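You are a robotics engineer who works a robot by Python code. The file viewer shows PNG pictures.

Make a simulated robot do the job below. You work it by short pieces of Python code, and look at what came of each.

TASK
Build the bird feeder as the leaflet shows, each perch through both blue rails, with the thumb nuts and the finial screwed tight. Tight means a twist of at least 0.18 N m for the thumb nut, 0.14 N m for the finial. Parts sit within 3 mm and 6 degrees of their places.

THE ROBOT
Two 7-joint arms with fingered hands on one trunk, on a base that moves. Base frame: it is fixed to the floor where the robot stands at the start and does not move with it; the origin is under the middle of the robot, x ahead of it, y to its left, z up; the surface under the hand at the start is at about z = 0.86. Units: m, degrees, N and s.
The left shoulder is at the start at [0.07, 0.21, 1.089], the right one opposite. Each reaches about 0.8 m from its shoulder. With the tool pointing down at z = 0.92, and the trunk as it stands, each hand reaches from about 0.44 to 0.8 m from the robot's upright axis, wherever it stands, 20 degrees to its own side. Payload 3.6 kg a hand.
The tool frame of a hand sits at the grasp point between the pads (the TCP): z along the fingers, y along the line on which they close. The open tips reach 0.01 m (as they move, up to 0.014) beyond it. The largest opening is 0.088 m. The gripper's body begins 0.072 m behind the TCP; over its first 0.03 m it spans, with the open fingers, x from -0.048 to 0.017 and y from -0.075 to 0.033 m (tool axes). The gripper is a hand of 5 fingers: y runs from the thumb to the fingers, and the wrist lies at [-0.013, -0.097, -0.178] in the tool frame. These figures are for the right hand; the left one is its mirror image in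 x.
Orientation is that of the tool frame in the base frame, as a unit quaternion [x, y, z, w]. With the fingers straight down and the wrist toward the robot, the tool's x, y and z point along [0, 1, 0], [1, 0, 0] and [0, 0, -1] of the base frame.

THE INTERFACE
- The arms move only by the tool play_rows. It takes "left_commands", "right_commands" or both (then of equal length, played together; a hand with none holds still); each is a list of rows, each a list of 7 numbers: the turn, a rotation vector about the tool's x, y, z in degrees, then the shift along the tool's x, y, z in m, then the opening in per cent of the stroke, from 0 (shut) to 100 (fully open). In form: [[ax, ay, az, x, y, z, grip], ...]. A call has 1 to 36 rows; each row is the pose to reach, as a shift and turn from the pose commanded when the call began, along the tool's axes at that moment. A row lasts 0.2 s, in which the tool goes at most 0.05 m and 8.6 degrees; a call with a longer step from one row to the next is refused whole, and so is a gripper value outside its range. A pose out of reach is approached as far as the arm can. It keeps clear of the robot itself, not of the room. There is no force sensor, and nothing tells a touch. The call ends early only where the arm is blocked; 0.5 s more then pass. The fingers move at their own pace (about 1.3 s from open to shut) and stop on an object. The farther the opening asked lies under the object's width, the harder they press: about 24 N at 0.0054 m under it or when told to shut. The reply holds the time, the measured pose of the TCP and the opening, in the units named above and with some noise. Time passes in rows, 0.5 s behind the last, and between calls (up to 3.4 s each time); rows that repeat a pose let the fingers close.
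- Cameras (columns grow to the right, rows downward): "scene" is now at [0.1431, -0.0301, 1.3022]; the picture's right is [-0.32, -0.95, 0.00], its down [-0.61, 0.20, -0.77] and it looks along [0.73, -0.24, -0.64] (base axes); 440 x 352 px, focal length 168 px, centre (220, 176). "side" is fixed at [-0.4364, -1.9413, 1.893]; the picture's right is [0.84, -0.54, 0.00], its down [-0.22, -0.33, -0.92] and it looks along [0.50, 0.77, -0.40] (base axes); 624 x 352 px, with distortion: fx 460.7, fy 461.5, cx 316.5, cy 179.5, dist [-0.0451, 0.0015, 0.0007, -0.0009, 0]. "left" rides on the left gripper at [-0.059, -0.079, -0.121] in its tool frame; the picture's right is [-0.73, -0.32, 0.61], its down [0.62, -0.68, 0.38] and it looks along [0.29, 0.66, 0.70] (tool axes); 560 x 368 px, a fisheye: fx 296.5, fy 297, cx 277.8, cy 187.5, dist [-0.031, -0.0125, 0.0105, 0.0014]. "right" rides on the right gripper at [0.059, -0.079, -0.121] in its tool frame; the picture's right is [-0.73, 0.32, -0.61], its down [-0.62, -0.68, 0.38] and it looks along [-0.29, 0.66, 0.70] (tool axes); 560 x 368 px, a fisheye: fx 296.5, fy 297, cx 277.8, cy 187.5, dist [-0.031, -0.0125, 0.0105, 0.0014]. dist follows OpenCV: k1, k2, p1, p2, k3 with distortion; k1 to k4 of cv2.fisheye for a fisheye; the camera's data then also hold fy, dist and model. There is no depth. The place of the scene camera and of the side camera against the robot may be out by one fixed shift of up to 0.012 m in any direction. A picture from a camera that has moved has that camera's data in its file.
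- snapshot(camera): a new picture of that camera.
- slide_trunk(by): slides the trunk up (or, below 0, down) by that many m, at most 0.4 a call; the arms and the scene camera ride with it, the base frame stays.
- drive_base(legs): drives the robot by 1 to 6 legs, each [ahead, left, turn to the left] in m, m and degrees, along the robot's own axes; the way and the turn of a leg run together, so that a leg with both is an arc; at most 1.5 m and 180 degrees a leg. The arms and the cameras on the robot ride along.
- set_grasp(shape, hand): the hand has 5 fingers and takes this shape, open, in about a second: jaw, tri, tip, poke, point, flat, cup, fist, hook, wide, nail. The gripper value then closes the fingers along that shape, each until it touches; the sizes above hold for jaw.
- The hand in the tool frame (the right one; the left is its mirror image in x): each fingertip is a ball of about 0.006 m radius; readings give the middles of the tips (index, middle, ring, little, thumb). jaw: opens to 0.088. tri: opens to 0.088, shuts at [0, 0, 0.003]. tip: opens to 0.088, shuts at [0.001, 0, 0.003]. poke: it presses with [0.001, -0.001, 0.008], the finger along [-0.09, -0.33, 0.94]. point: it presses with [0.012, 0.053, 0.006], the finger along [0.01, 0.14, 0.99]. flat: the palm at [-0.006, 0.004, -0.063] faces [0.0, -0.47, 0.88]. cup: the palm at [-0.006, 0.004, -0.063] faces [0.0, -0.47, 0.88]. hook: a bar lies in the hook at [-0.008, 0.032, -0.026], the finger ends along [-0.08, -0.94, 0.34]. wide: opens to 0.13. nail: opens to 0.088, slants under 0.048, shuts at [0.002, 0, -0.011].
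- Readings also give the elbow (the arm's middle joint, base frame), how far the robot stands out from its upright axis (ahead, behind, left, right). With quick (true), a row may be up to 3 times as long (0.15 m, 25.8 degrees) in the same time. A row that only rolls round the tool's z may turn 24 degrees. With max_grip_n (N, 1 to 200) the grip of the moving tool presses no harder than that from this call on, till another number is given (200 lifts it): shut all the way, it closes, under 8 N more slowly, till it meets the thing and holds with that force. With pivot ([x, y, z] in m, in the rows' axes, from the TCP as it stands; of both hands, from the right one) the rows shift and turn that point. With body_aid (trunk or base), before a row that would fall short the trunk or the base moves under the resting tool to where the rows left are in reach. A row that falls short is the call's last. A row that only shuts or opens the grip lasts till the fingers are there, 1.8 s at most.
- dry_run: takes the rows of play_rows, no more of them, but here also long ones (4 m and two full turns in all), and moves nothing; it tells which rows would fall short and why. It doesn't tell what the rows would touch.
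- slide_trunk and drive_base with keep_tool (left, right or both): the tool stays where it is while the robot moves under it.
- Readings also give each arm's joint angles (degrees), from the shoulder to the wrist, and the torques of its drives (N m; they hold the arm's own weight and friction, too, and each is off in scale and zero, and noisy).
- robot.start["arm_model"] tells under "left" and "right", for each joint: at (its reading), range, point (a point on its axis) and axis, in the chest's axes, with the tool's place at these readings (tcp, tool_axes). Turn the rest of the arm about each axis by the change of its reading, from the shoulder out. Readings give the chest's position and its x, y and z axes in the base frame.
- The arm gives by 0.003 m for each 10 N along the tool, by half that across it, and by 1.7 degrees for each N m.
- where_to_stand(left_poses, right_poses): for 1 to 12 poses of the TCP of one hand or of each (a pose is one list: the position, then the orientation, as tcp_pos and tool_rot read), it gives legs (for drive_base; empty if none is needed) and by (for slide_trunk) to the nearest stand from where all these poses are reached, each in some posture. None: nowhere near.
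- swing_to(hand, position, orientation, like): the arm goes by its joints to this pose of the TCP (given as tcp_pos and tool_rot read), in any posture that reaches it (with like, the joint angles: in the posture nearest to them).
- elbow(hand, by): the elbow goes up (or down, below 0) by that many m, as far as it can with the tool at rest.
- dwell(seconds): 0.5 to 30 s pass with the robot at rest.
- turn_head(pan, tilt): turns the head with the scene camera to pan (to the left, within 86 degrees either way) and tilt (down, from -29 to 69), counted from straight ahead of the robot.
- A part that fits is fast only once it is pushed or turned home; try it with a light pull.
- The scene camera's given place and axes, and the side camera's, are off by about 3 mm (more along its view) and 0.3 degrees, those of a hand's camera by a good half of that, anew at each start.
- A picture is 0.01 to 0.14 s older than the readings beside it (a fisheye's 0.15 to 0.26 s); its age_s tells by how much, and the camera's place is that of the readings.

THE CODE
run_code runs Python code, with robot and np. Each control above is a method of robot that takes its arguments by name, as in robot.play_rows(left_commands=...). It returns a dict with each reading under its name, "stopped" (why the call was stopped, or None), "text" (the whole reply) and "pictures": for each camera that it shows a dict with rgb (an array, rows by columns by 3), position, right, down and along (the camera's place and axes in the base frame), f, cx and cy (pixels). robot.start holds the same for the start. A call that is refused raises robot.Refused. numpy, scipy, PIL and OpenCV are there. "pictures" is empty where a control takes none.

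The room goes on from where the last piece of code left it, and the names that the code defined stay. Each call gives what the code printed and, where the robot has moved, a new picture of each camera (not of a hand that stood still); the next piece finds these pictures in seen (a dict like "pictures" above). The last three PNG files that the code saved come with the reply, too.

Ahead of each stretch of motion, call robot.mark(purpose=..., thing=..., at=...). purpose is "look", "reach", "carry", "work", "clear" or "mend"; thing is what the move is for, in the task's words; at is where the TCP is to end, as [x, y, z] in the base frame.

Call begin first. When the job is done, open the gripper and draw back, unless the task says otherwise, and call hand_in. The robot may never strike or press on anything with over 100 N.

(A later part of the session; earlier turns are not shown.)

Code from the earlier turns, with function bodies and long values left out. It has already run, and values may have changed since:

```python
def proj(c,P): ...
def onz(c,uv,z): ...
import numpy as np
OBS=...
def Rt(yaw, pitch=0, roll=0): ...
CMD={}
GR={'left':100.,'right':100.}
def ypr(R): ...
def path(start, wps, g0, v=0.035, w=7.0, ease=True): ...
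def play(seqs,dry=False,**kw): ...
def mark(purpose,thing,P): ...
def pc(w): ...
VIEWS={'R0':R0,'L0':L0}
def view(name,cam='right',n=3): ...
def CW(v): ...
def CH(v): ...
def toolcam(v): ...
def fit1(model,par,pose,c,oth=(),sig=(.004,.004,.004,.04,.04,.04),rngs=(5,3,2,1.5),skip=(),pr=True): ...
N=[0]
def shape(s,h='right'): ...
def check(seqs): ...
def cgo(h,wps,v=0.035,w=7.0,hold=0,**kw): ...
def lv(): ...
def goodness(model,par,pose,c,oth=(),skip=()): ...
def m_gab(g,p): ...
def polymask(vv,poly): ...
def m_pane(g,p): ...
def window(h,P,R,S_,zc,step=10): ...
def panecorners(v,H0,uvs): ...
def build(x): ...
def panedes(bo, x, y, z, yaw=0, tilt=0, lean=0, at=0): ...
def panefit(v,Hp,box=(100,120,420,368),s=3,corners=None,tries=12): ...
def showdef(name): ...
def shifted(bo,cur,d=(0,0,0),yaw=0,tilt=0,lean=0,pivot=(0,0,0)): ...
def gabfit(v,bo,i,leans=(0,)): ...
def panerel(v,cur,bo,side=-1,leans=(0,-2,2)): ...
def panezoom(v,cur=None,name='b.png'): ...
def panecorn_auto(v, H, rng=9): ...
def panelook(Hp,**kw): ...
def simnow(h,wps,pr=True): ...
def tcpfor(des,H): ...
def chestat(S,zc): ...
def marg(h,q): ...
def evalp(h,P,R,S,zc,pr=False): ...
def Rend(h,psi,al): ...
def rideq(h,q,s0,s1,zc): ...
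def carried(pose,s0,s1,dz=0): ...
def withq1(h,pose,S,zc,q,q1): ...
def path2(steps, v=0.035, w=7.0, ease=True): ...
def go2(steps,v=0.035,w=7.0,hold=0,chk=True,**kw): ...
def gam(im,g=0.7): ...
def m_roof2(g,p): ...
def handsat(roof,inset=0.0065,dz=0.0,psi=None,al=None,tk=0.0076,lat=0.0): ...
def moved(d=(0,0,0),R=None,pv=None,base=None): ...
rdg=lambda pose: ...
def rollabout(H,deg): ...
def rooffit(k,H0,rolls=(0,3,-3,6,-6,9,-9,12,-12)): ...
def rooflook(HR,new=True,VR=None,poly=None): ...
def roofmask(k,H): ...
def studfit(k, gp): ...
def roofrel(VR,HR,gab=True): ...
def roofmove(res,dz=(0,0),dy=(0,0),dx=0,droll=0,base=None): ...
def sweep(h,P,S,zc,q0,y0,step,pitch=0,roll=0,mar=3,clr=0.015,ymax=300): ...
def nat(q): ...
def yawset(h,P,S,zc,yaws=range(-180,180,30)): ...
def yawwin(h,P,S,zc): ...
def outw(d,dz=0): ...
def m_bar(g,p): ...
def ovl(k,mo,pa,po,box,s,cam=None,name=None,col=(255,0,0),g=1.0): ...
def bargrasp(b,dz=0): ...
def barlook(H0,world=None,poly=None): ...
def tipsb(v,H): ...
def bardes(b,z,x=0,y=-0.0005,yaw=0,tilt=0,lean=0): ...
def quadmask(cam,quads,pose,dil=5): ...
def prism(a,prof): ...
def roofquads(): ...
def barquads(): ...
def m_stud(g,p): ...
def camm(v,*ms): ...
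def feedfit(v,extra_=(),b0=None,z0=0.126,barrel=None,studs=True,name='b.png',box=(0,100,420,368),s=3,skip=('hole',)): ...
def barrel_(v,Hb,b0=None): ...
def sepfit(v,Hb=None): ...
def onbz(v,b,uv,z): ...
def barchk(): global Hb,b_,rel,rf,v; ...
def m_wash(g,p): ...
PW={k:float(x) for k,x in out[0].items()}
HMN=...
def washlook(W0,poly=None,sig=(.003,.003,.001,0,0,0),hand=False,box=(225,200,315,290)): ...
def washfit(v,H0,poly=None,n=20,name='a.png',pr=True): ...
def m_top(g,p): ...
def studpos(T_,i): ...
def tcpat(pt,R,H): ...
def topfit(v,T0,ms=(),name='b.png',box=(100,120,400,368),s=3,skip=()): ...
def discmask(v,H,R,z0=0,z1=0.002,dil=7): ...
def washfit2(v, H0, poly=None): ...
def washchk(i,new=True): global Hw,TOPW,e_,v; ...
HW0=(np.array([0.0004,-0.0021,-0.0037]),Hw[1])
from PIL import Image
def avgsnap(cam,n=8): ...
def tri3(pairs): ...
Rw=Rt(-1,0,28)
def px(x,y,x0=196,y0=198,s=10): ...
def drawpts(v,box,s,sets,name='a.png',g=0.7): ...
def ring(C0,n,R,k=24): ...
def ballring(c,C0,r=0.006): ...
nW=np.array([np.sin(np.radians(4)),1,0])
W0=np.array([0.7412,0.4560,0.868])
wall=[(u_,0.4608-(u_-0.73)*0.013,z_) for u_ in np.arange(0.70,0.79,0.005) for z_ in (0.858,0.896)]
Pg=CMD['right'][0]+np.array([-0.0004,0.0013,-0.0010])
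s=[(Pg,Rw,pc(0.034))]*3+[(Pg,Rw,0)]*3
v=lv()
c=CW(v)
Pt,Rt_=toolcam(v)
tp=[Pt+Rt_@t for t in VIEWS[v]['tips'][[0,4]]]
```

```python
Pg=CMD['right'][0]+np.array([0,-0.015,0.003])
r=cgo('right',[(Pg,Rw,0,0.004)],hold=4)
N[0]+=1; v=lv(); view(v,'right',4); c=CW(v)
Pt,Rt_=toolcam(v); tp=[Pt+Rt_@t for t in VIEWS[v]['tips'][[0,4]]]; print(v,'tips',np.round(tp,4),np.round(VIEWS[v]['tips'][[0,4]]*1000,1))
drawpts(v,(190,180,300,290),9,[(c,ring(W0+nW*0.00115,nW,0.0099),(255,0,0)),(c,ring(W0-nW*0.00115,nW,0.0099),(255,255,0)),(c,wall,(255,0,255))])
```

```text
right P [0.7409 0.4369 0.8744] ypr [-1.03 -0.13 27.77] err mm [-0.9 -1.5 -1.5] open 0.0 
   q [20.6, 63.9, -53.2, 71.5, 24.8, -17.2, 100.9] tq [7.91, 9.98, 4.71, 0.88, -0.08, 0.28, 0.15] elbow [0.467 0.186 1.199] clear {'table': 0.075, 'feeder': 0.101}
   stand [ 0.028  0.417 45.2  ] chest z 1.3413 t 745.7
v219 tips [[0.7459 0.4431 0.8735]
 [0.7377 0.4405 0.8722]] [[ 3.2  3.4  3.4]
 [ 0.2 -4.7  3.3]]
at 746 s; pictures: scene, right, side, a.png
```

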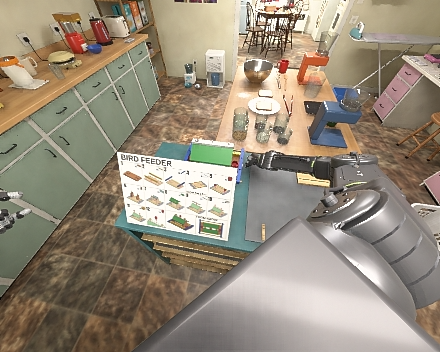

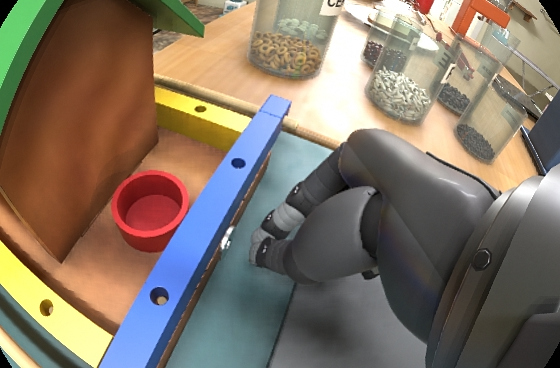

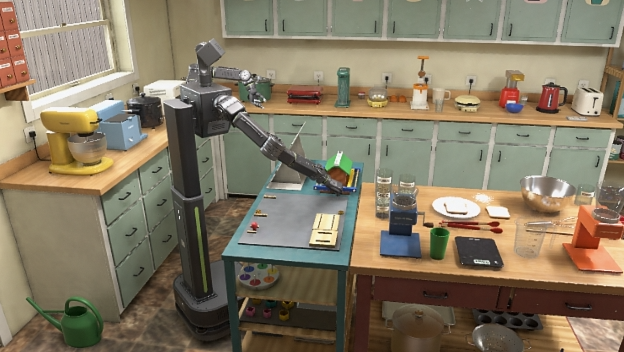

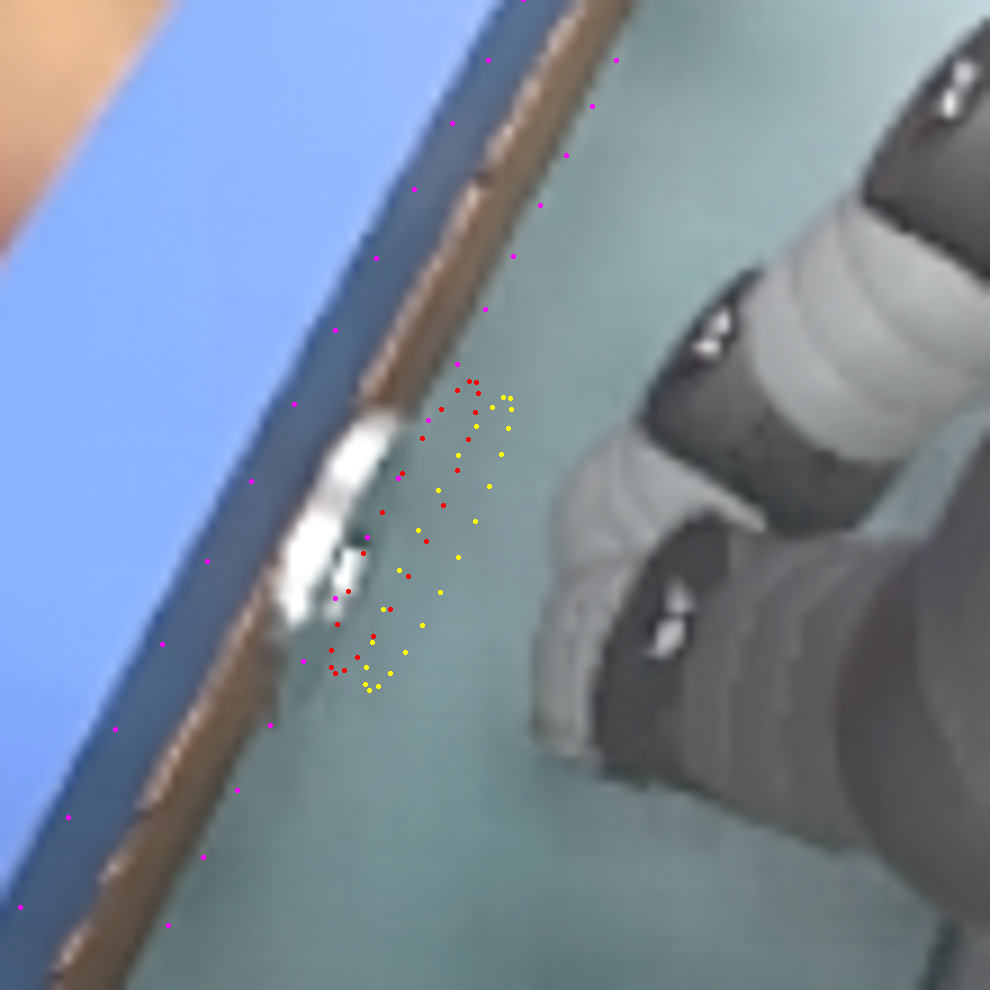

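```python
for k,v_ in list(globals().items()):
    try:
        if isinstance(v_,tuple) and len(v_)==2 and np.shape(v_[0])==(3,) and np.shape(v_[1])==(3,3):
            p=np.array(v_[0],float)
            if 0.66<p[0]<0.78 and 0.55<p[1]<0.68 and 0.85<p[2]<0.885: print(k,np.round(p,4),np.round(ypr(v_[1]),1))
    except Exception as e: pass
print(OBS)
```

```text
BO [0.73   0.61   0.8762] [179.2   0.  180. ]
bo [0.7308 0.611  0.8756] [179.6  -0.  180. ]
bo2 [0.7131 0.6282 0.8756] [167.4   0.1 179.8]
b0 [0.7149 0.624  0.8769] [ 165.8   -0.  -179.8]
b_ [0.7308 0.6109 0.8755] [179.6  -0.1 180. ]
bo0 [0.7137 0.6273 0.8742] [ 167.3   -0.  -179.9]
BO0 [0.7122 0.6269 0.8767] [167.3   0.  180. ]
bo_ [0.731 0.612 0.875] [179.1   0.  180. ]
b71 [0.7296 0.6104 0.8748] [ 179.    -0.1 -179.8]
bprev [0.731  0.6111 0.8775] [ 179.1   -0.1 -179.8]
bo99 [0.7292 0.6095 0.877 ] [179.6   0.2 179.9]
bo146 [0.7295 0.6102 0.8756] [179.4  -0.  179.9]
bo147 [0.7288 0.6102 0.8762] [179.3  -0.1 179.9]
b2_ [0.7305 0.6105 0.8754] [179.5  -0.1 180. ]
{'jars': ([0.93, 0.17, 0.8], [1.15, 0.52, 1.04]), 'grinder': ([0.96, -0.14, 0.8], [1.16, 0.08, 1.2]), 'table': ([0.33, -0.21, 0], [0.85, 0.93, 0.87]), 'feeder': ([0.655, 0.51, 0.8], [0.805, 0.71, 1.0])}
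at 746 s; pictures: none, as the robot has not moved
```

```python
P1=np.array([0.7375,0.445,0.8728]); P2=np.array([0.7375,0.4725,0.8728])
mark('mend','washer',P2)
s=path(CMD['right'],[(P1,Rw,pc(0.040),0.003)],0); s=s+[s[-1]]+path((P1,Rw),[(P2,Rw,pc(0.040),0.003)],pc(0.040)); s=s+[s[-1]]*3
assert check({'right':s}); r=play({'right':s})
N[0]+=1; v=lv(); view(v,'right',4); c=CW(v)
Pt,Rt_=toolcam(v); tp=[Pt+Rt_@t for t in VIEWS[v]['tips'][[0,4]]]; print(v,'tips',np.round(tp,4),np.round(VIEWS[v]['tips'][[0,4]]*1000,1))
W0=np.array([0.739,0.4597,0.868]); nW=np.array([0.013,1,0])
drawpts(v,(210,170,350,310),7,[(c,ring(W0+nW*0.00115,nW,0.0099),(255,0,0)),(c,ring(W0-nW*0.00115,nW,0.0099),(255,255,0)),(c,wall,(255,0,255))])
```

```text
right P [0.737  0.4702 0.8717] ypr [-1.03 -0.13 27.77] err mm [-0.5 -2.3 -1.1] open 0.0407 
   q [22.7, 59.7, -52.5, 71.0, 23.3, -21.2, 99.7] tq [9.73, 7.29, 5.36, 2.29, -0.06, 1.02, 0.29] elbow [0.466 0.204 1.186] clear {'table': 0.071, 'feeder': 0.069}
   stand [ 0.028  0.417 45.2  ] chest z 1.3417 t 751.2
v220 tips [[0.764  0.472  0.8658]
 [0.7112 0.4714 0.8675]] [[ -0.2  26.    3.4]
 [ -0.7 -26.8   1.4]]
at 751 s; pictures: scene, right, side, a.png
```

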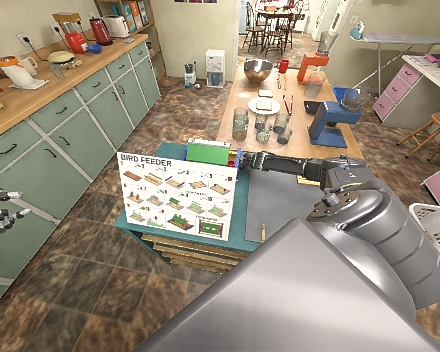

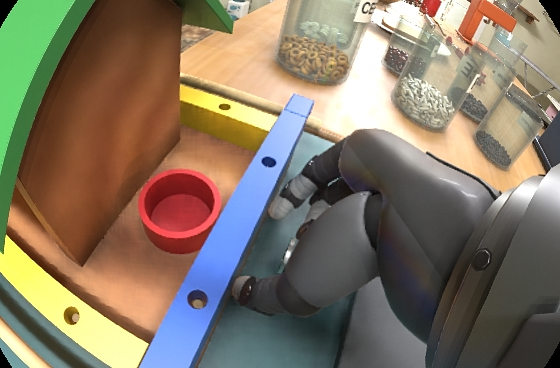

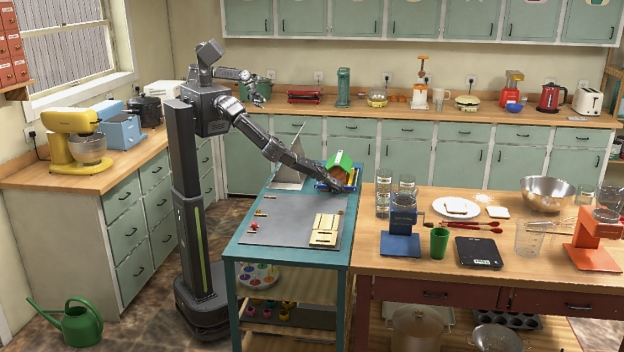

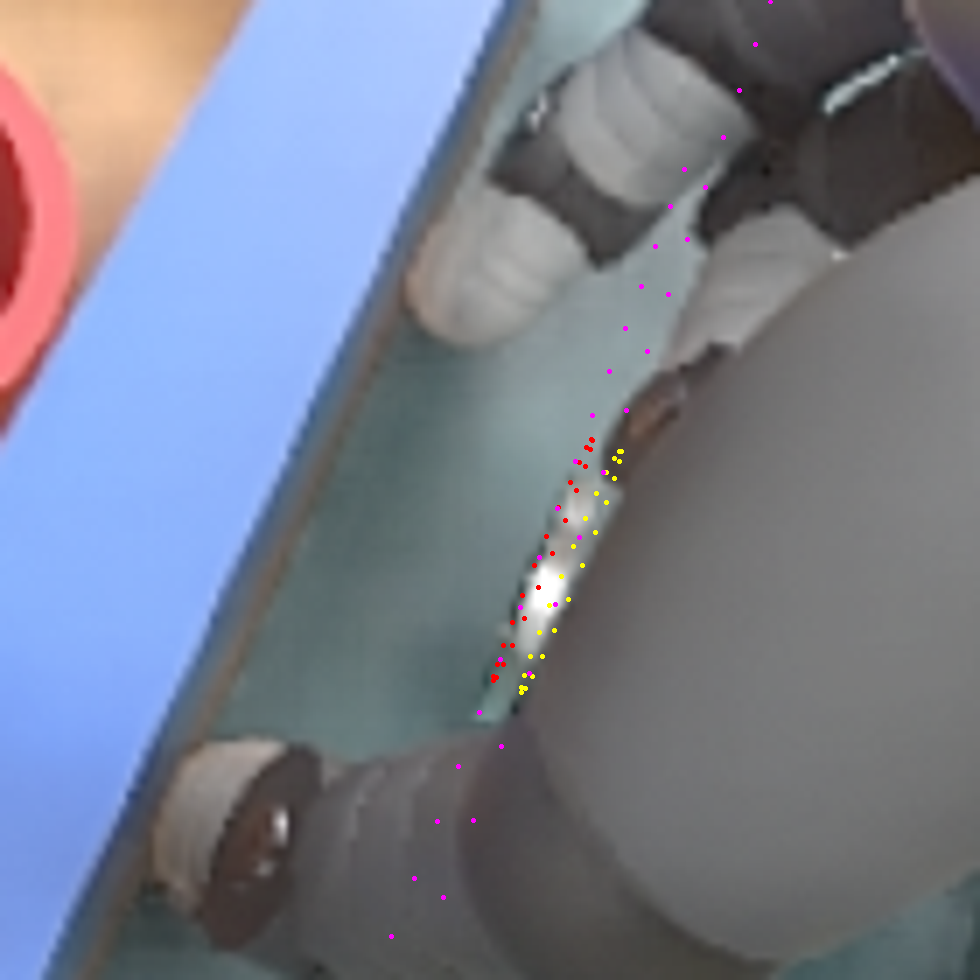

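```python
Pg=np.array([0.738,0.4571,0.8720])
r=cgo('right',[(Pg,Rw,pc(0.032),0.005)],hold=4)
def tiplook(box=(220,180,320,280),s=10):
    global v,c,tp
    N[0]+=1; v=lv(); view(v,'right',4); c=CW(v)
    Pt,Rt_=toolcam(v); tp=[Pt+Rt_@t for t in VIEWS[v]['tips'][[0,4]]]; print(v,'tips',np.round(tp,4),np.round(VIEWS[v]['tips'][[0,4]]*1000,1))
    drawpts(v,box,s,[(c,ring(W0+nW*0.00115,nW,0.0099),(255,0,0)),(c,ring(W0-nW*0.00115,nW,0.0099),(255,255,0)),(c,ballring(c,tp[0]),(0,255,0)),(c,ballring(c,tp[1]),(0,255,0))])
tiplook((220,190,320,300),9)
```

```text
right P [0.736  0.4561 0.8723] ypr [-1.   -0.24 27.81] err mm [-2.  -1.   0.3] open 0.0318 
   q [20.6, 61.3, -51.6, 71.6, 23.1, -19.6, 100.6] tq [8.1, 9.35, 4.44, 0.86, -0.13, 0.24, 0.12] elbow [0.465 0.193 1.192] clear {'table': 0.07, 'feeder': 0.084}
   stand [ 0.028  0.417 45.2  ] chest z 1.3415 t 753.3
v221 tips [[0.7579 0.4564 0.8672]
 [0.7143 0.4564 0.868 ]] [[ -0.1  21.8   3.2]
 [ -0.5 -21.8   2.2]]
at 753 s; pictures: scene, right, side, a.png
```

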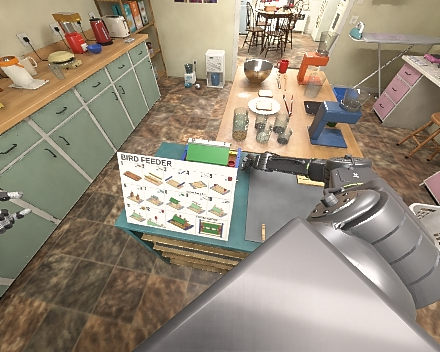

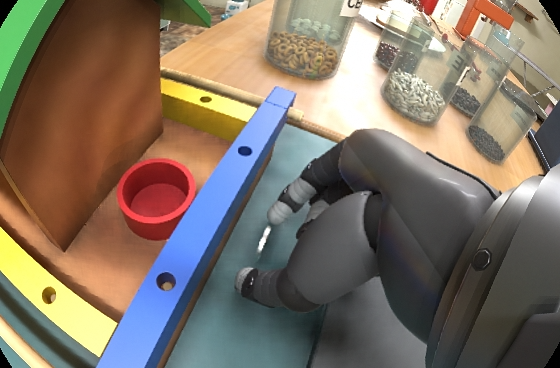

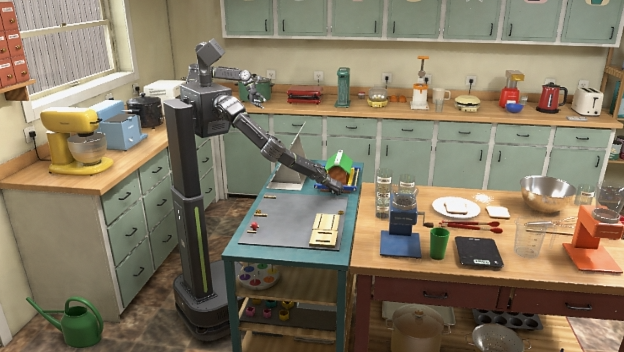

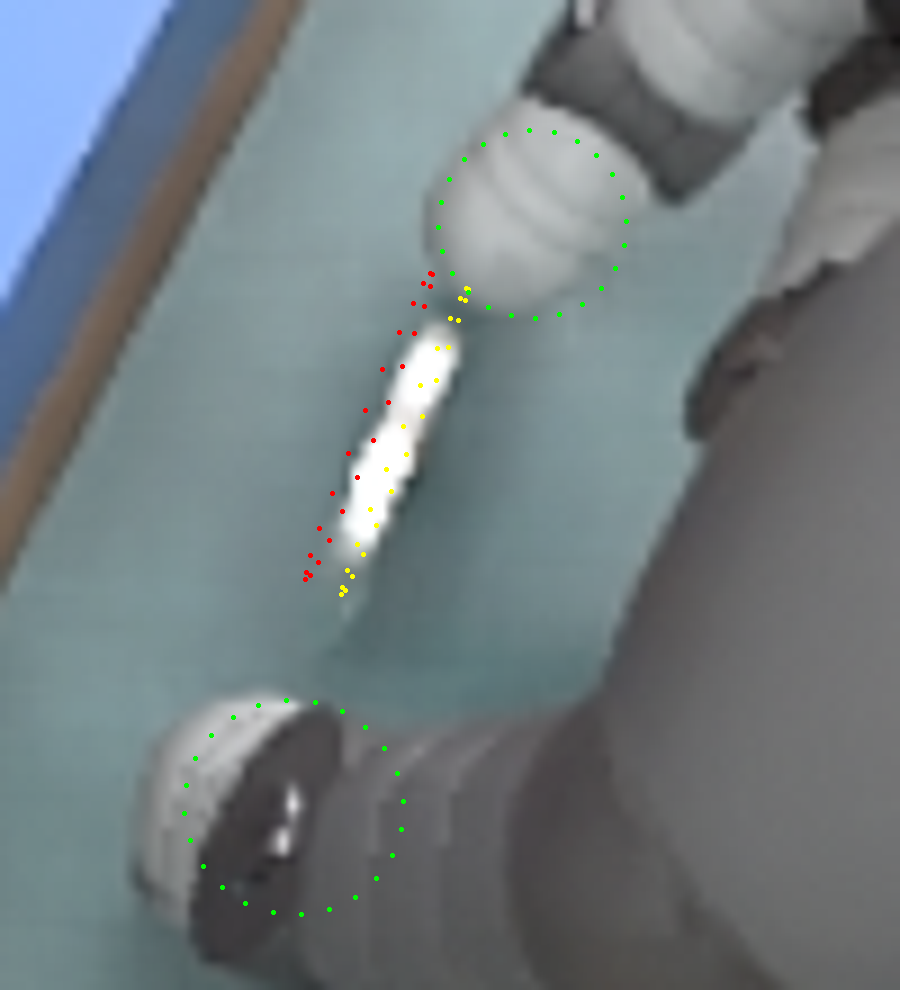

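```python
Pg=CMD['right'][0]+np.array([0.001,0.0014,0.0])
r=play({'right':[(Pg,Rw,GR['right'])]*4})
W0=np.array([0.7375,0.4588,0.868])
tiplook((220,190,320,300),9)
```

```text
right P [0.7355 0.4574 0.8719] ypr [-1.   -0.24 27.81] err mm [-3.5 -1.1 -0.1] open 0.0318 
   q [21.1, 61.1, -51.9, 71.3, 23.4, -19.6, 100.2] tq [7.6, 9.31, 4.66, 1.35, -0.14, 0.34, 0.09] elbow [0.465 0.195 1.19 ] clear {'table': 0.071, 'feeder': 0.082}
   stand [ 0.028  0.417 45.2  ] chest z 1.3415 t 754.2
v222 tips [[0.7587 0.4582 0.8667]
 [0.7151 0.4581 0.8675]] [[ -0.1  21.8   3.2]
 [ -0.5 -21.8   2.2]]
at 754 s; pictures: scene, side, a.png
```

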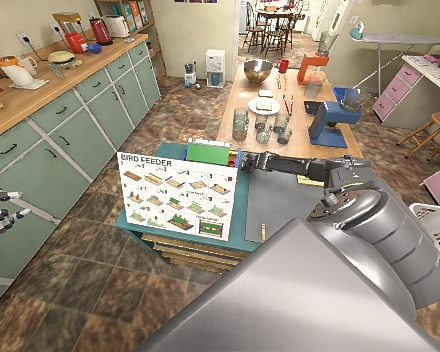

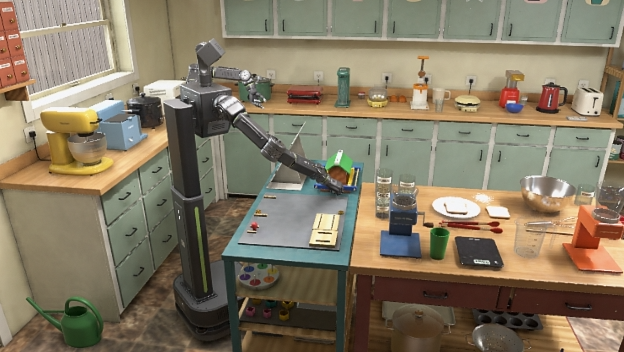

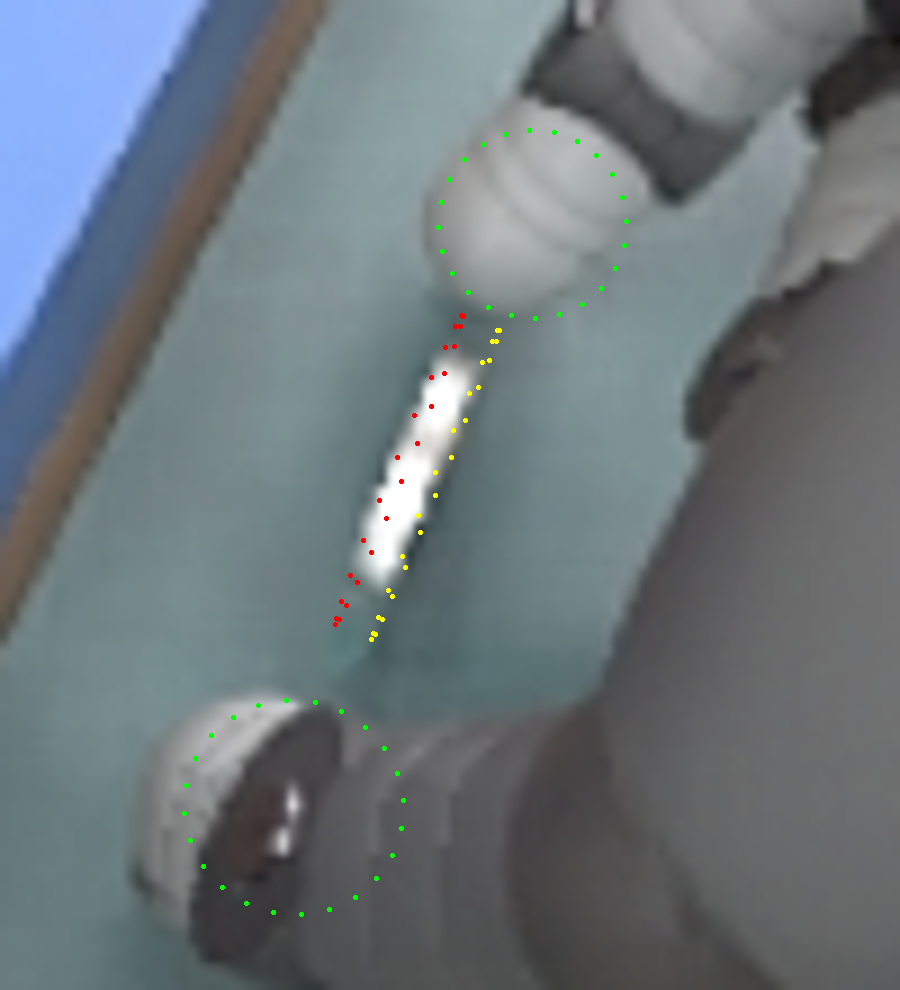

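```python
r=play({'right':[(Pg,Rw,0)]*3},max_grip_n=4)
tiplook((220,190,320,300),9)
```

```text
right P [0.7354 0.4575 0.872 ] ypr [-1.   -0.24 27.81] err mm [-3.6 -1.   0. ] open 0.0 
   q [21.1, 61.1, -51.9, 71.3, 23.5, -19.6, 100.2] tq [8.46, 9.1, 4.58, 0.8, -0.13, 0.33, 0.14] elbow [0.465 0.195 1.19 ] clear {'table': 0.071, 'feeder': 0.082}
   stand [ 0.028  0.417 45.2  ] chest z 1.3415 t 756.2
v223 tips [[0.7421 0.4597 0.8668]
 [0.73   0.4588 0.8666]] [[ 1.   5.2  3.8]
 [ 0.  -6.9  3.5]]
at 756 s; pictures: scene, right, side, a.png
```

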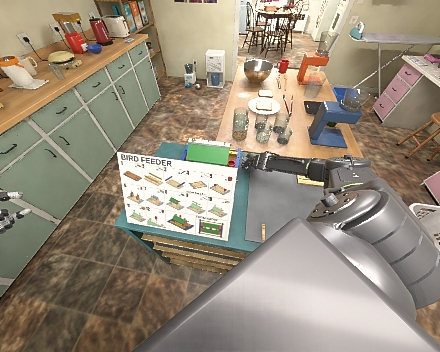

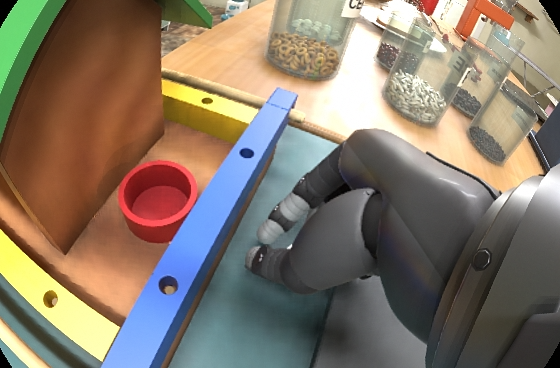

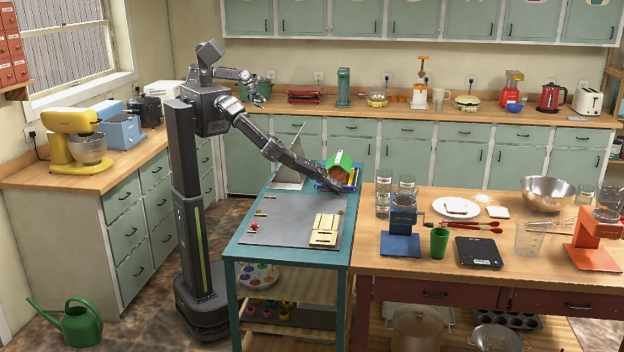

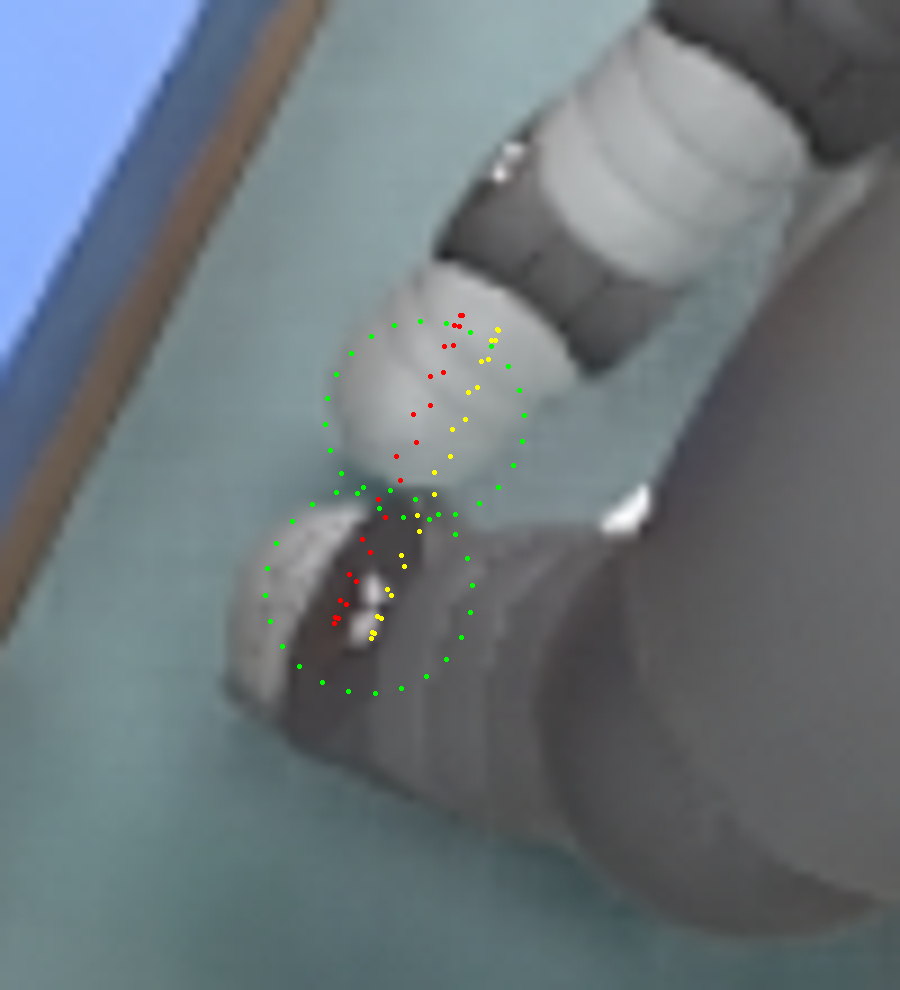

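```python
print(onz(CW('v223'),(220+625/9-0.5,190+505/9-0.5),0.860))
Rn=Rt(15,0,0)
wps=[(CMD['right'][0]+np.array([0,0,0.012]),Rw,0,0.008),((0.74,0.438,0.895),Rn,pc(0.04),0.012)]
simnow('right',wps+[((0.74,0.44,0.853),Rn,pc(0.03))])
mark('mend','washer',(0.74,0.438,0.895))
r=cgo('right',wps,w=7)
shape('nail')
r=play({'right':[(CMD['right'][0],Rn,pc(0.030))]*3})
N[0]+=1; v=lv(); view(v,'right',4); c=CW(v)
drawpts(v,(190,180,330,320),7,[])
```

```text
[0.74575479 0.44622613 0.86      ]
     [0.739 0.458 0.884] [-1.  0. 28.] [ 24.  61. -54.  71.  26. -20.  98.] [61, 0.075, 'table', 0.0001]
     [0.74  0.438 0.895] [15.  0.  0.] [ 39.  64. -69.  75.  35. -38.  69.] [43, 0.06, 'feeder', 0.0]
     [0.74  0.44  0.853] [15.  0.  0.] [ 37.  58. -70.  66.  32. -33.  70.] [46, 0.054, 'feeder', 0.0]
right P [0.7404 0.4367 0.8933] ypr [15.    0.13 -0.22] err mm [ 0.4 -1.3 -1.7] open 0.0398 
   q [37.9, 65.3, -68.7, 76.9, 33.7, -37.7, 70.5] tq [9.86, 7.8, 4.67, 0.98, -0.31, 0.13, 0.11] elbow [0.488 0.206 1.227] clear {'leaf': 0.111, 'table': 0.115, 'feeder': 0.063}
   stand [ 0.028  0.417 45.2  ] chest z 1.3416 t 758.3
right P [0.7403 0.4367 0.8931] ypr [15.    0.13 -0.22] err mm [ 0.3 -1.3 -1.9] open 0.0315 
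   q [37.9, 65.3, -68.7, 76.8, 33.7, -37.7, 70.6] tq [9.29, 7.91, 4.43, 0.55, -0.23, 0.17, 0.12] elbow [0.488 0.206 1.227] clear {'leaf': 0.111, 'table': 0.115, 'feeder': 0.063}
   stand [ 0.028  0.417 45.2  ] chest z 1.3416 t 761.4
at 761 s; pictures: scene, right, side, a.png
```

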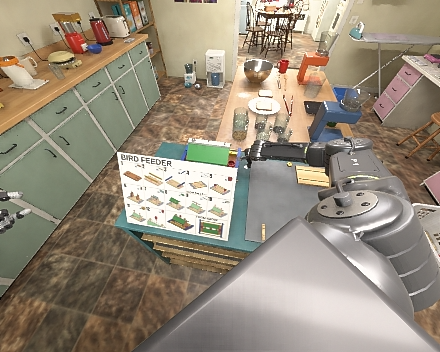

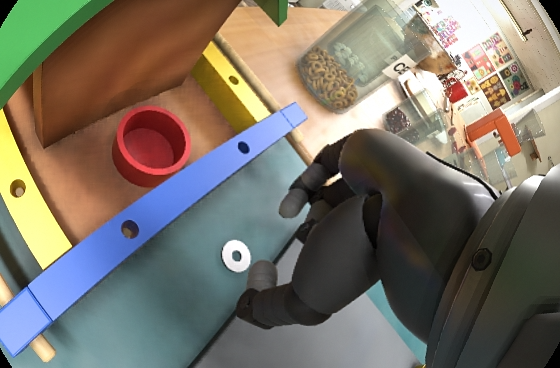

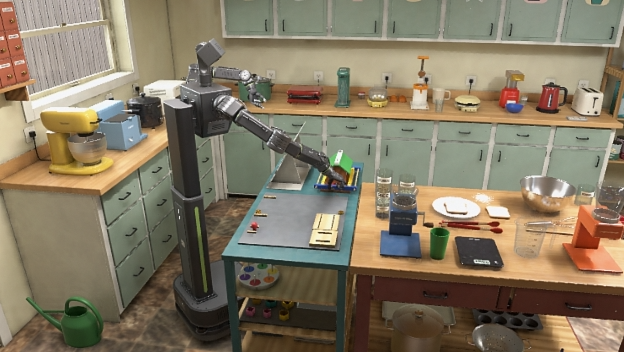

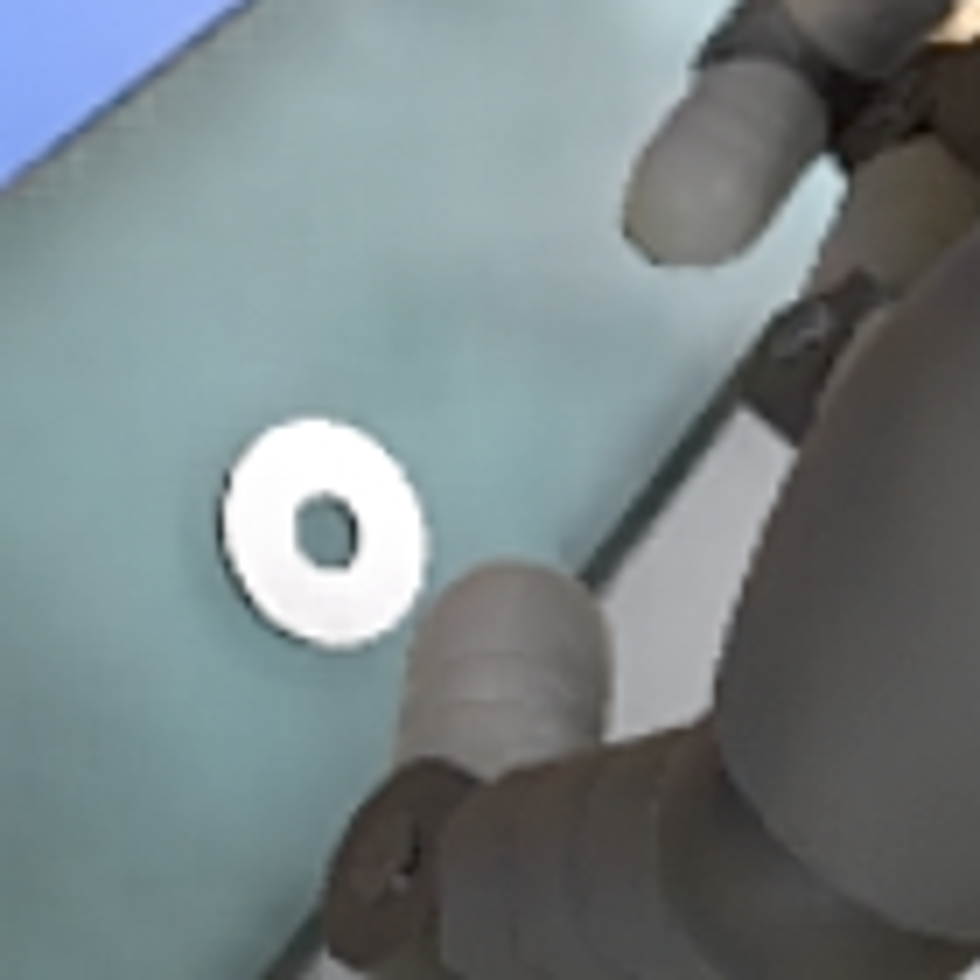

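```python
import dis
print([ (i.opname,i.argval) for i in dis.get_instructions(m_wash) if i.opname.startswith(('LOAD','BINARY','UNARY','CALL'))][:40])
print(HW0[0],np.round(HW0[1],3))
c=CW('v224'); W1=onz(c,(236.0,255.5),0.8603); print(W1)
res=washlook((W1,np.eye(3)),box=(200,190,310,300)); print(res)
```

```text
[('LOAD_CONST', 'out'), ('LOAD_FAST', 'g'), ('LOAD_FAST', 'g'), ('LOAD_ATTR', 'circle'), ('LOAD_CONST', 0), ('LOAD_CONST', 0), ('LOAD_FAST', 'p'), ('LOAD_CONST', 't'), ('BINARY_SUBSCR', None), ('LOAD_FAST', 'p'), ('LOAD_CONST', 'R'), ('BINARY_SUBSCR', None), ('LOAD_CONST', 28), ('LOAD_CONST', ('n',)), ('CALL_KW', 3), ('LOAD_CONST', 'in'), ('LOAD_FAST', 'g'), ('LOAD_FAST', 'g'), ('LOAD_ATTR', 'circle'), ('LOAD_CONST', 0), ('LOAD_CONST', 0), ('LOAD_FAST', 'p'), ('LOAD_CONST', 't'), ('BINARY_SUBSCR', None), ('LOAD_FAST', 'p'), ('LOAD_CONST', 'r'), ('BINARY_SUBSCR', None), ('LOAD_CONST', 14), ('LOAD_CONST', ('n',)), ('CALL_KW', 3), ('LOAD_GLOBAL', 'len'), ('LOAD_FAST', 'g'), ('LOAD_ATTR', 'X'), ('CALL', 1), ('LOAD_CONST', 'bot'), ('LOAD_FAST', 'g'), ('LOAD_GLOBAL', 'np'), ('LOAD_ATTR', 'arange'), ('LOAD_CONST', 28), ('CALL', 1)]
[ 0.0004 -0.0021 -0.0037] [[ 0.987  0.001  0.164]
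 [-0.008 -0.999  0.054]
 [ 0.163 -0.054 -0.985]]
[0.74213985 0.43827658 0.8603    ]
v225 washer in tool [ 1.5 -1.2 33.2] n [-0.     0.001 -1.   ] good 0.98
('v225', (array([0.74087053, 0.43872309, 0.8604949 ]), array([[1., 0., 0.],
       [0., 1., 0.],
       [0., 0., 1.]])))
at 761 s; pictures: a.png
```

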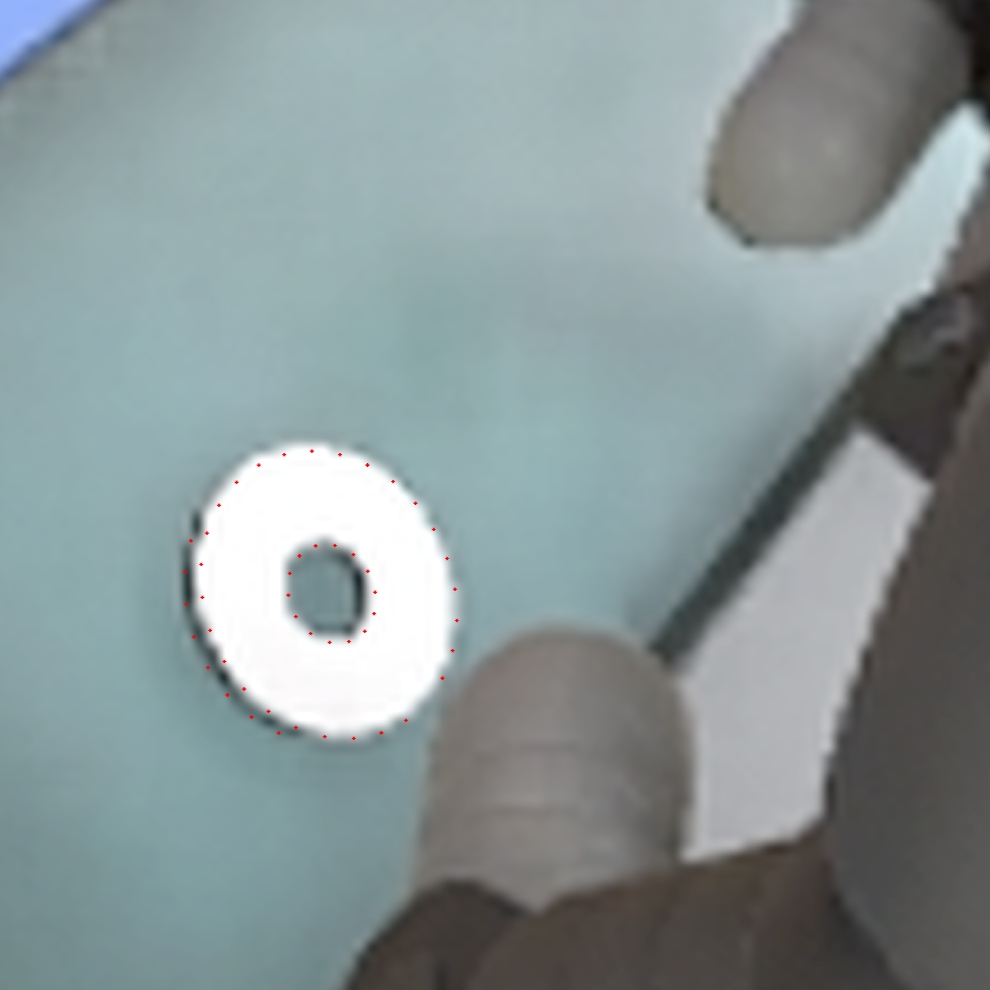

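```python
Hf=(np.array([0.0,0.0,-0.004]),np.diag([1.,-1,-1]))
for k in ['v201','v202','v203','v212']:
    t=VIEWS[k]['tips']; print(k,np.round(t[0]*1000,1),np.round(t[4]*1000,1),np.round(VIEWS[k]['tcp'][0],4))
ims=[]
for k in ['v203','v212']:
    cH=CH(k)
    ims.append(np.array(Image.fromarray(VIEWS[k]['rgb']).crop((240,195,310,285)).resize((630,810),Image.BICUBIC)))
    polymask(k,HMN)
    best=None
    for dx in (-0.002,0,0.002):
        for dy in (-0.003,0,0.003):
            H=fit1(m_wash,PW,(Hf[0]+np.array([dx,dy,0]),Hf[1]),CH(k),sig=(0.002,0.002,0.0001,0,0,0),rngs=(5,3,2,1.5),pr=False)
            H=H if isinstance(H[0],np.ndarray) and H[0].shape==(3,) else H[0]
            g=goodness(m_wash,PW,H,CH(k)); g=g[0] if isinstance(g,tuple) else g
            if best is None or g>best[0]: best=(g,H)
    print(k,best[0],np.round(best[1][0]*1000,1))
Image.fromarray(np.hstack(ims)).save('a.png')
for k in ['v204','v205','v208','v209','v213']:
    washfit2(k,HW0)
```

```text
v201 [ 0.9 49.   1.8] [ -0.3 -50.    0.9] [0.7305 0.6409 1.0552]
v202 [ 0.9 21.6 -9.6] [  1.  -21.7 -11. ] [0.6502 0.0344 0.8939]
v203 [  0.8  20.9 -10.8] [  1.  -21.7 -11. ] [0.6498 0.0349 0.8645]
v212 [  1.3  21.2 -10.7] [  1.2 -22.2 -11.7] [0.4178 0.2639 0.8644]
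v203 0.9591836734693877 [ 1.  -0.5 -4. ]
v212 0.9787234042553191 [-0.  -0.5 -4. ]
    v204 washer in tool [ 0.8 -2.7 -3.5] n [ 0.074  0.002 -0.997] good 0.85
    v205 washer in tool [ 0.4 -2.8 -3.5] n [ 0.116  0.072 -0.991] good 0.86
    v208 washer in tool [ 1.2 -3.  -3.4] n [ 0.201  0.06  -0.978] good 0.89
    v209 washer in tool [ 1.  -2.9 -3.5] n [ 0.163  0.026 -0.986] good 0.86
    v213 washer in tool [ 0.4 -2.1 -3.7] n [ 0.119  0.035 -0.992] good 0.87
at 761 s; pictures: a.png
```

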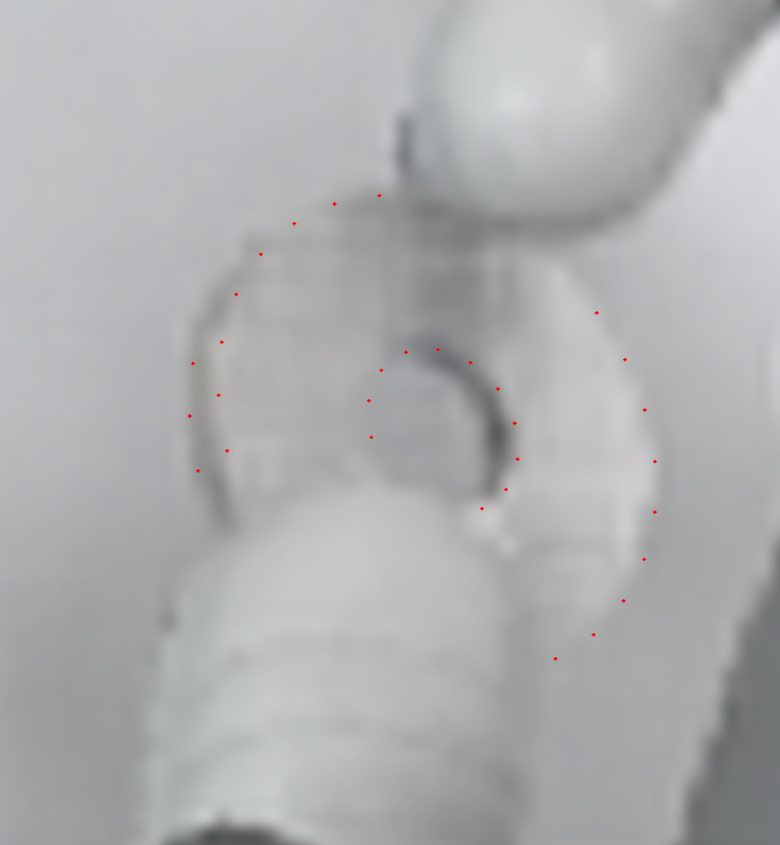

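```python
Pg=np.array([0.7411,0.4371,0.8548])
mark('mend','washer',Pg)
r=cgo('right',[(Pg+np.array([0,0,0.008]),Rn,pc(0.030),0.014),(Pg,Rn,pc(0.030),0.004)],hold=4)
def washnow(z=-0.0039):
    global v
    N[0]+=1; v=lv(); view(v,'right',4); polymask(v,HMN); best=None
    for dx in (-0.002,0,0.002,0.004):
        for dy in (-0.003,0,0.003):
            H=fit1(m_wash,PW,(np.array([dx,dy,z]),Hf[1]),CH(v),sig=(0.002,0.002,0.0001,0,0,0),rngs=(5,3,2,1.5),pr=False)
            H=H if isinstance(H[0],np.ndarray) and H[0].shape==(3,) else H[0]
            g=goodness(m_wash,PW,H,CH(v)); g=g[0] if isinstance(g,tuple) else g
            if best is None or g>best[0]: best=(g,H)
    print(v,best[0],np.round(best[1][0]*1000,1),'tips',np.round(VIEWS[v]['tips'][[0,4]]*1000,1))
    ovl(v,m_wash,PW,best[1],(235,190,315,290),10,cam=CH(v),name='a.png',g=0.7)
    return best[1]
Hn=washnow()
```

```text
right P [0.7404 0.4371 0.8551] ypr [14.99  0.32  0.07] err mm [-0.7 -0.   0.3] open 0.0315 
   q [35.4, 60.1, -68.5, 68.8, 30.5, -33.0, 71.6] tq [6.37, 7.51, 2.82, 0.55, -0.06, -0.01, 0.08] elbow [0.483 0.223 1.204] clear {'leaf': 0.113, 'table': 0.076, 'feeder': 0.06}
   stand [ 0.028  0.417 45.2  ] chest z 1.3416 t 763.5
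v226 0.9148936170212766 [ 1.8  0.3 -3.9] tips [[  0.9  21.  -10.9]
 [  1.2 -21.7 -11.9]]
at 764 s; pictures: scene, right, side, a.png
```

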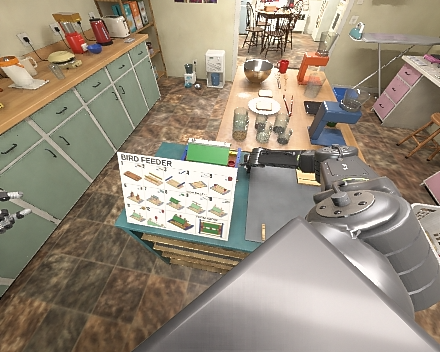

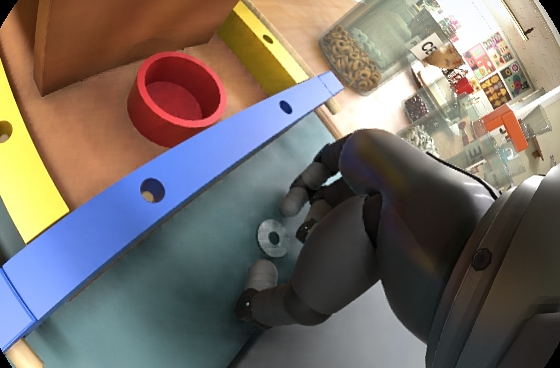

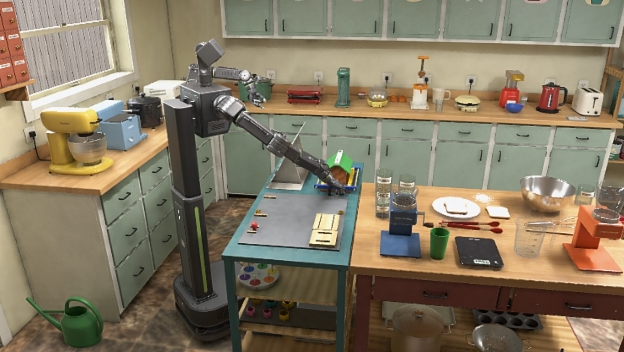

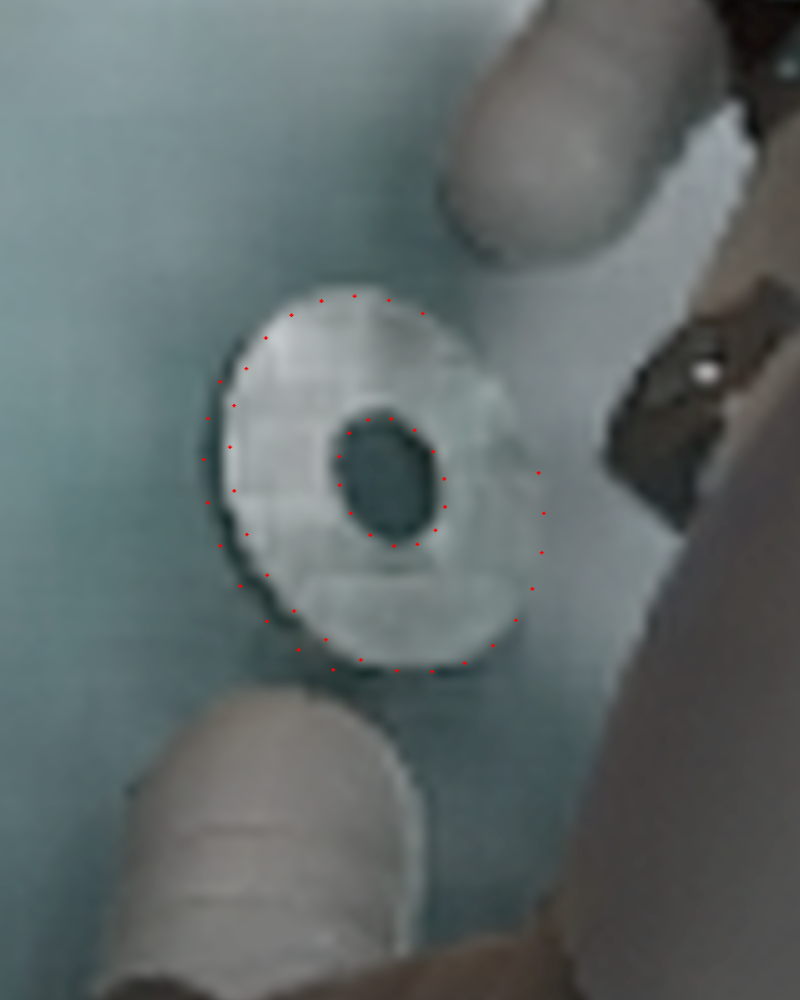

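```python
def holes(v,dv):
    c=CW(v); im=VIEWS[v]['rgb'].astype(float); out=[]
    for uu in (0.6875,0.767):
        p=proj(c,np.array([uu,0.4685+dv,0.896])); x,y=int(round(p[0])),int(round(p[1]))
        sub=im[y-16:y+17,x-16:x+17]; blue=(sub[...,2]-sub[...,0])
        m=(blue<0.55*np.median(blue[blue>60])); lab,n=ndi.label(m); l=np.bincount(lab[10:23,10:23].ravel())[1:].argmax()+1
        yy,xx=np.nonzero(ndi.binary_fill_holes(lab==l)); out.append(onz(c,(xx.mean()+x-16,yy.mean()+y-16),0.896))
    d=out[1]-out[0]; print(v,np.round(out,4),'sep',np.linalg.norm(d).round(4),'ang',np.degrees(np.arctan2(d[1],d[0])).round(2)); return out
h0=holes('v215',0); h1=holes('v225',0.017)
s=[(Pg,Rn,0)]*3+[(Pg+np.array([0,0,dz]),Rn,0) for dz in (0.004,0.012,0.02,0.028,0.036,0.042,0.042,0.042)]
r=play({'right':s},max_grip_n=5)
N[0]+=1; v=lv(); view(v,'right',4); print(np.round(VIEWS[v]['tips'][[0,4]]*1000,1))
HW1=washfit2(v,(np.array([0.0018,-0.002,-0.0036]),HW0[1]))
```

```text
v215 [[0.6871 0.4693 0.896 ]
 [0.7667 0.4685 0.896 ]] sep 0.0797 ang -0.55
Traceback (most recent call last):
  File "code456", line 9, in <module>
    h0=holes('v215',0); h1=holes('v225',0.017)
                           ~~~~~^^^^^^^^^^^^^^
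  File "code456", line 6, in holes
    m=(blue<0.55*np.median(blue[blue>60])); lab,n=ndi.label(m); l=np.bincount(lab[10:23,10:23].ravel())[1:].argmax()+1
                                                                  ~~~~~~~~~~~~~~~~~~~~~~~~~~~~~~~~~~~~~~~~~~~~~~~~^^
ValueError: attempt to get argmax of an empty sequence
at 764 s; pictures: none, as the robot has not moved
```

```python
def holes(v,seeds):
    c=CW(v); im=VIEWS[v]['rgb'].astype(float); out=[]
    for x,y in seeds:
        sub=im[y-14:y+15,x-14:x+15]; blue=(sub[...,2]-sub[...,0])
        m=(blue<0.55*np.median(blue[blue>60])); lab,n=ndi.label(m); l=np.bincount(lab[10:19,10:19].ravel())[1:].argmax()+1
        yy,xx=np.nonzero(ndi.binary_fill_holes(lab==l)); out.append(onz(c,(xx.mean()+x-14,yy.mean()+y-14),0.896))
    d=out[1]-out[0]; print(v,np.round(out,4),'sep',np.linalg.norm(d).round(4),'ang',np.degrees(np.arctan2(d[1],d[0])).round(2)); return out
h1=holes('v225',[(129,228),(243,147)])
s=[(Pg,Rn,0)]*3+[(Pg+np.array([0,0,dz]),Rn,0) for dz in (0.004,0.012,0.02,0.028,0.036,0.042,0.042,0.042)]
r=play({'right':s},max_grip_n=5)
N[0]+=1; v=lv(); view(v,'right',4); print(np.round(VIEWS[v]['tips'][[0,4]]*1000,1))
HW1=washfit2(v,(np.array([0.0018,-0.002,-0.0036]),HW0[1]))
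```

```text
Traceback (most recent call last):
  File "code457", line 8, in <module>
    h1=holes('v225',[(129,228),(243,147)])
  File "code457", line 5, in holes
    m=(blue<0.55*np.median(blue[blue>60])); lab,n=ndi.label(m); l=np.bincount(lab[10:19,10:19].ravel())[1:].argmax()+1
                                                                  ~~~~~~~~~~~~~~~~~~~~~~~~~~~~~~~~~~~~~~~~~~~~~~~~^^
ValueError: attempt to get argmax of an empty sequence
at 764 s; pictures: none, as the robot has not moved
```

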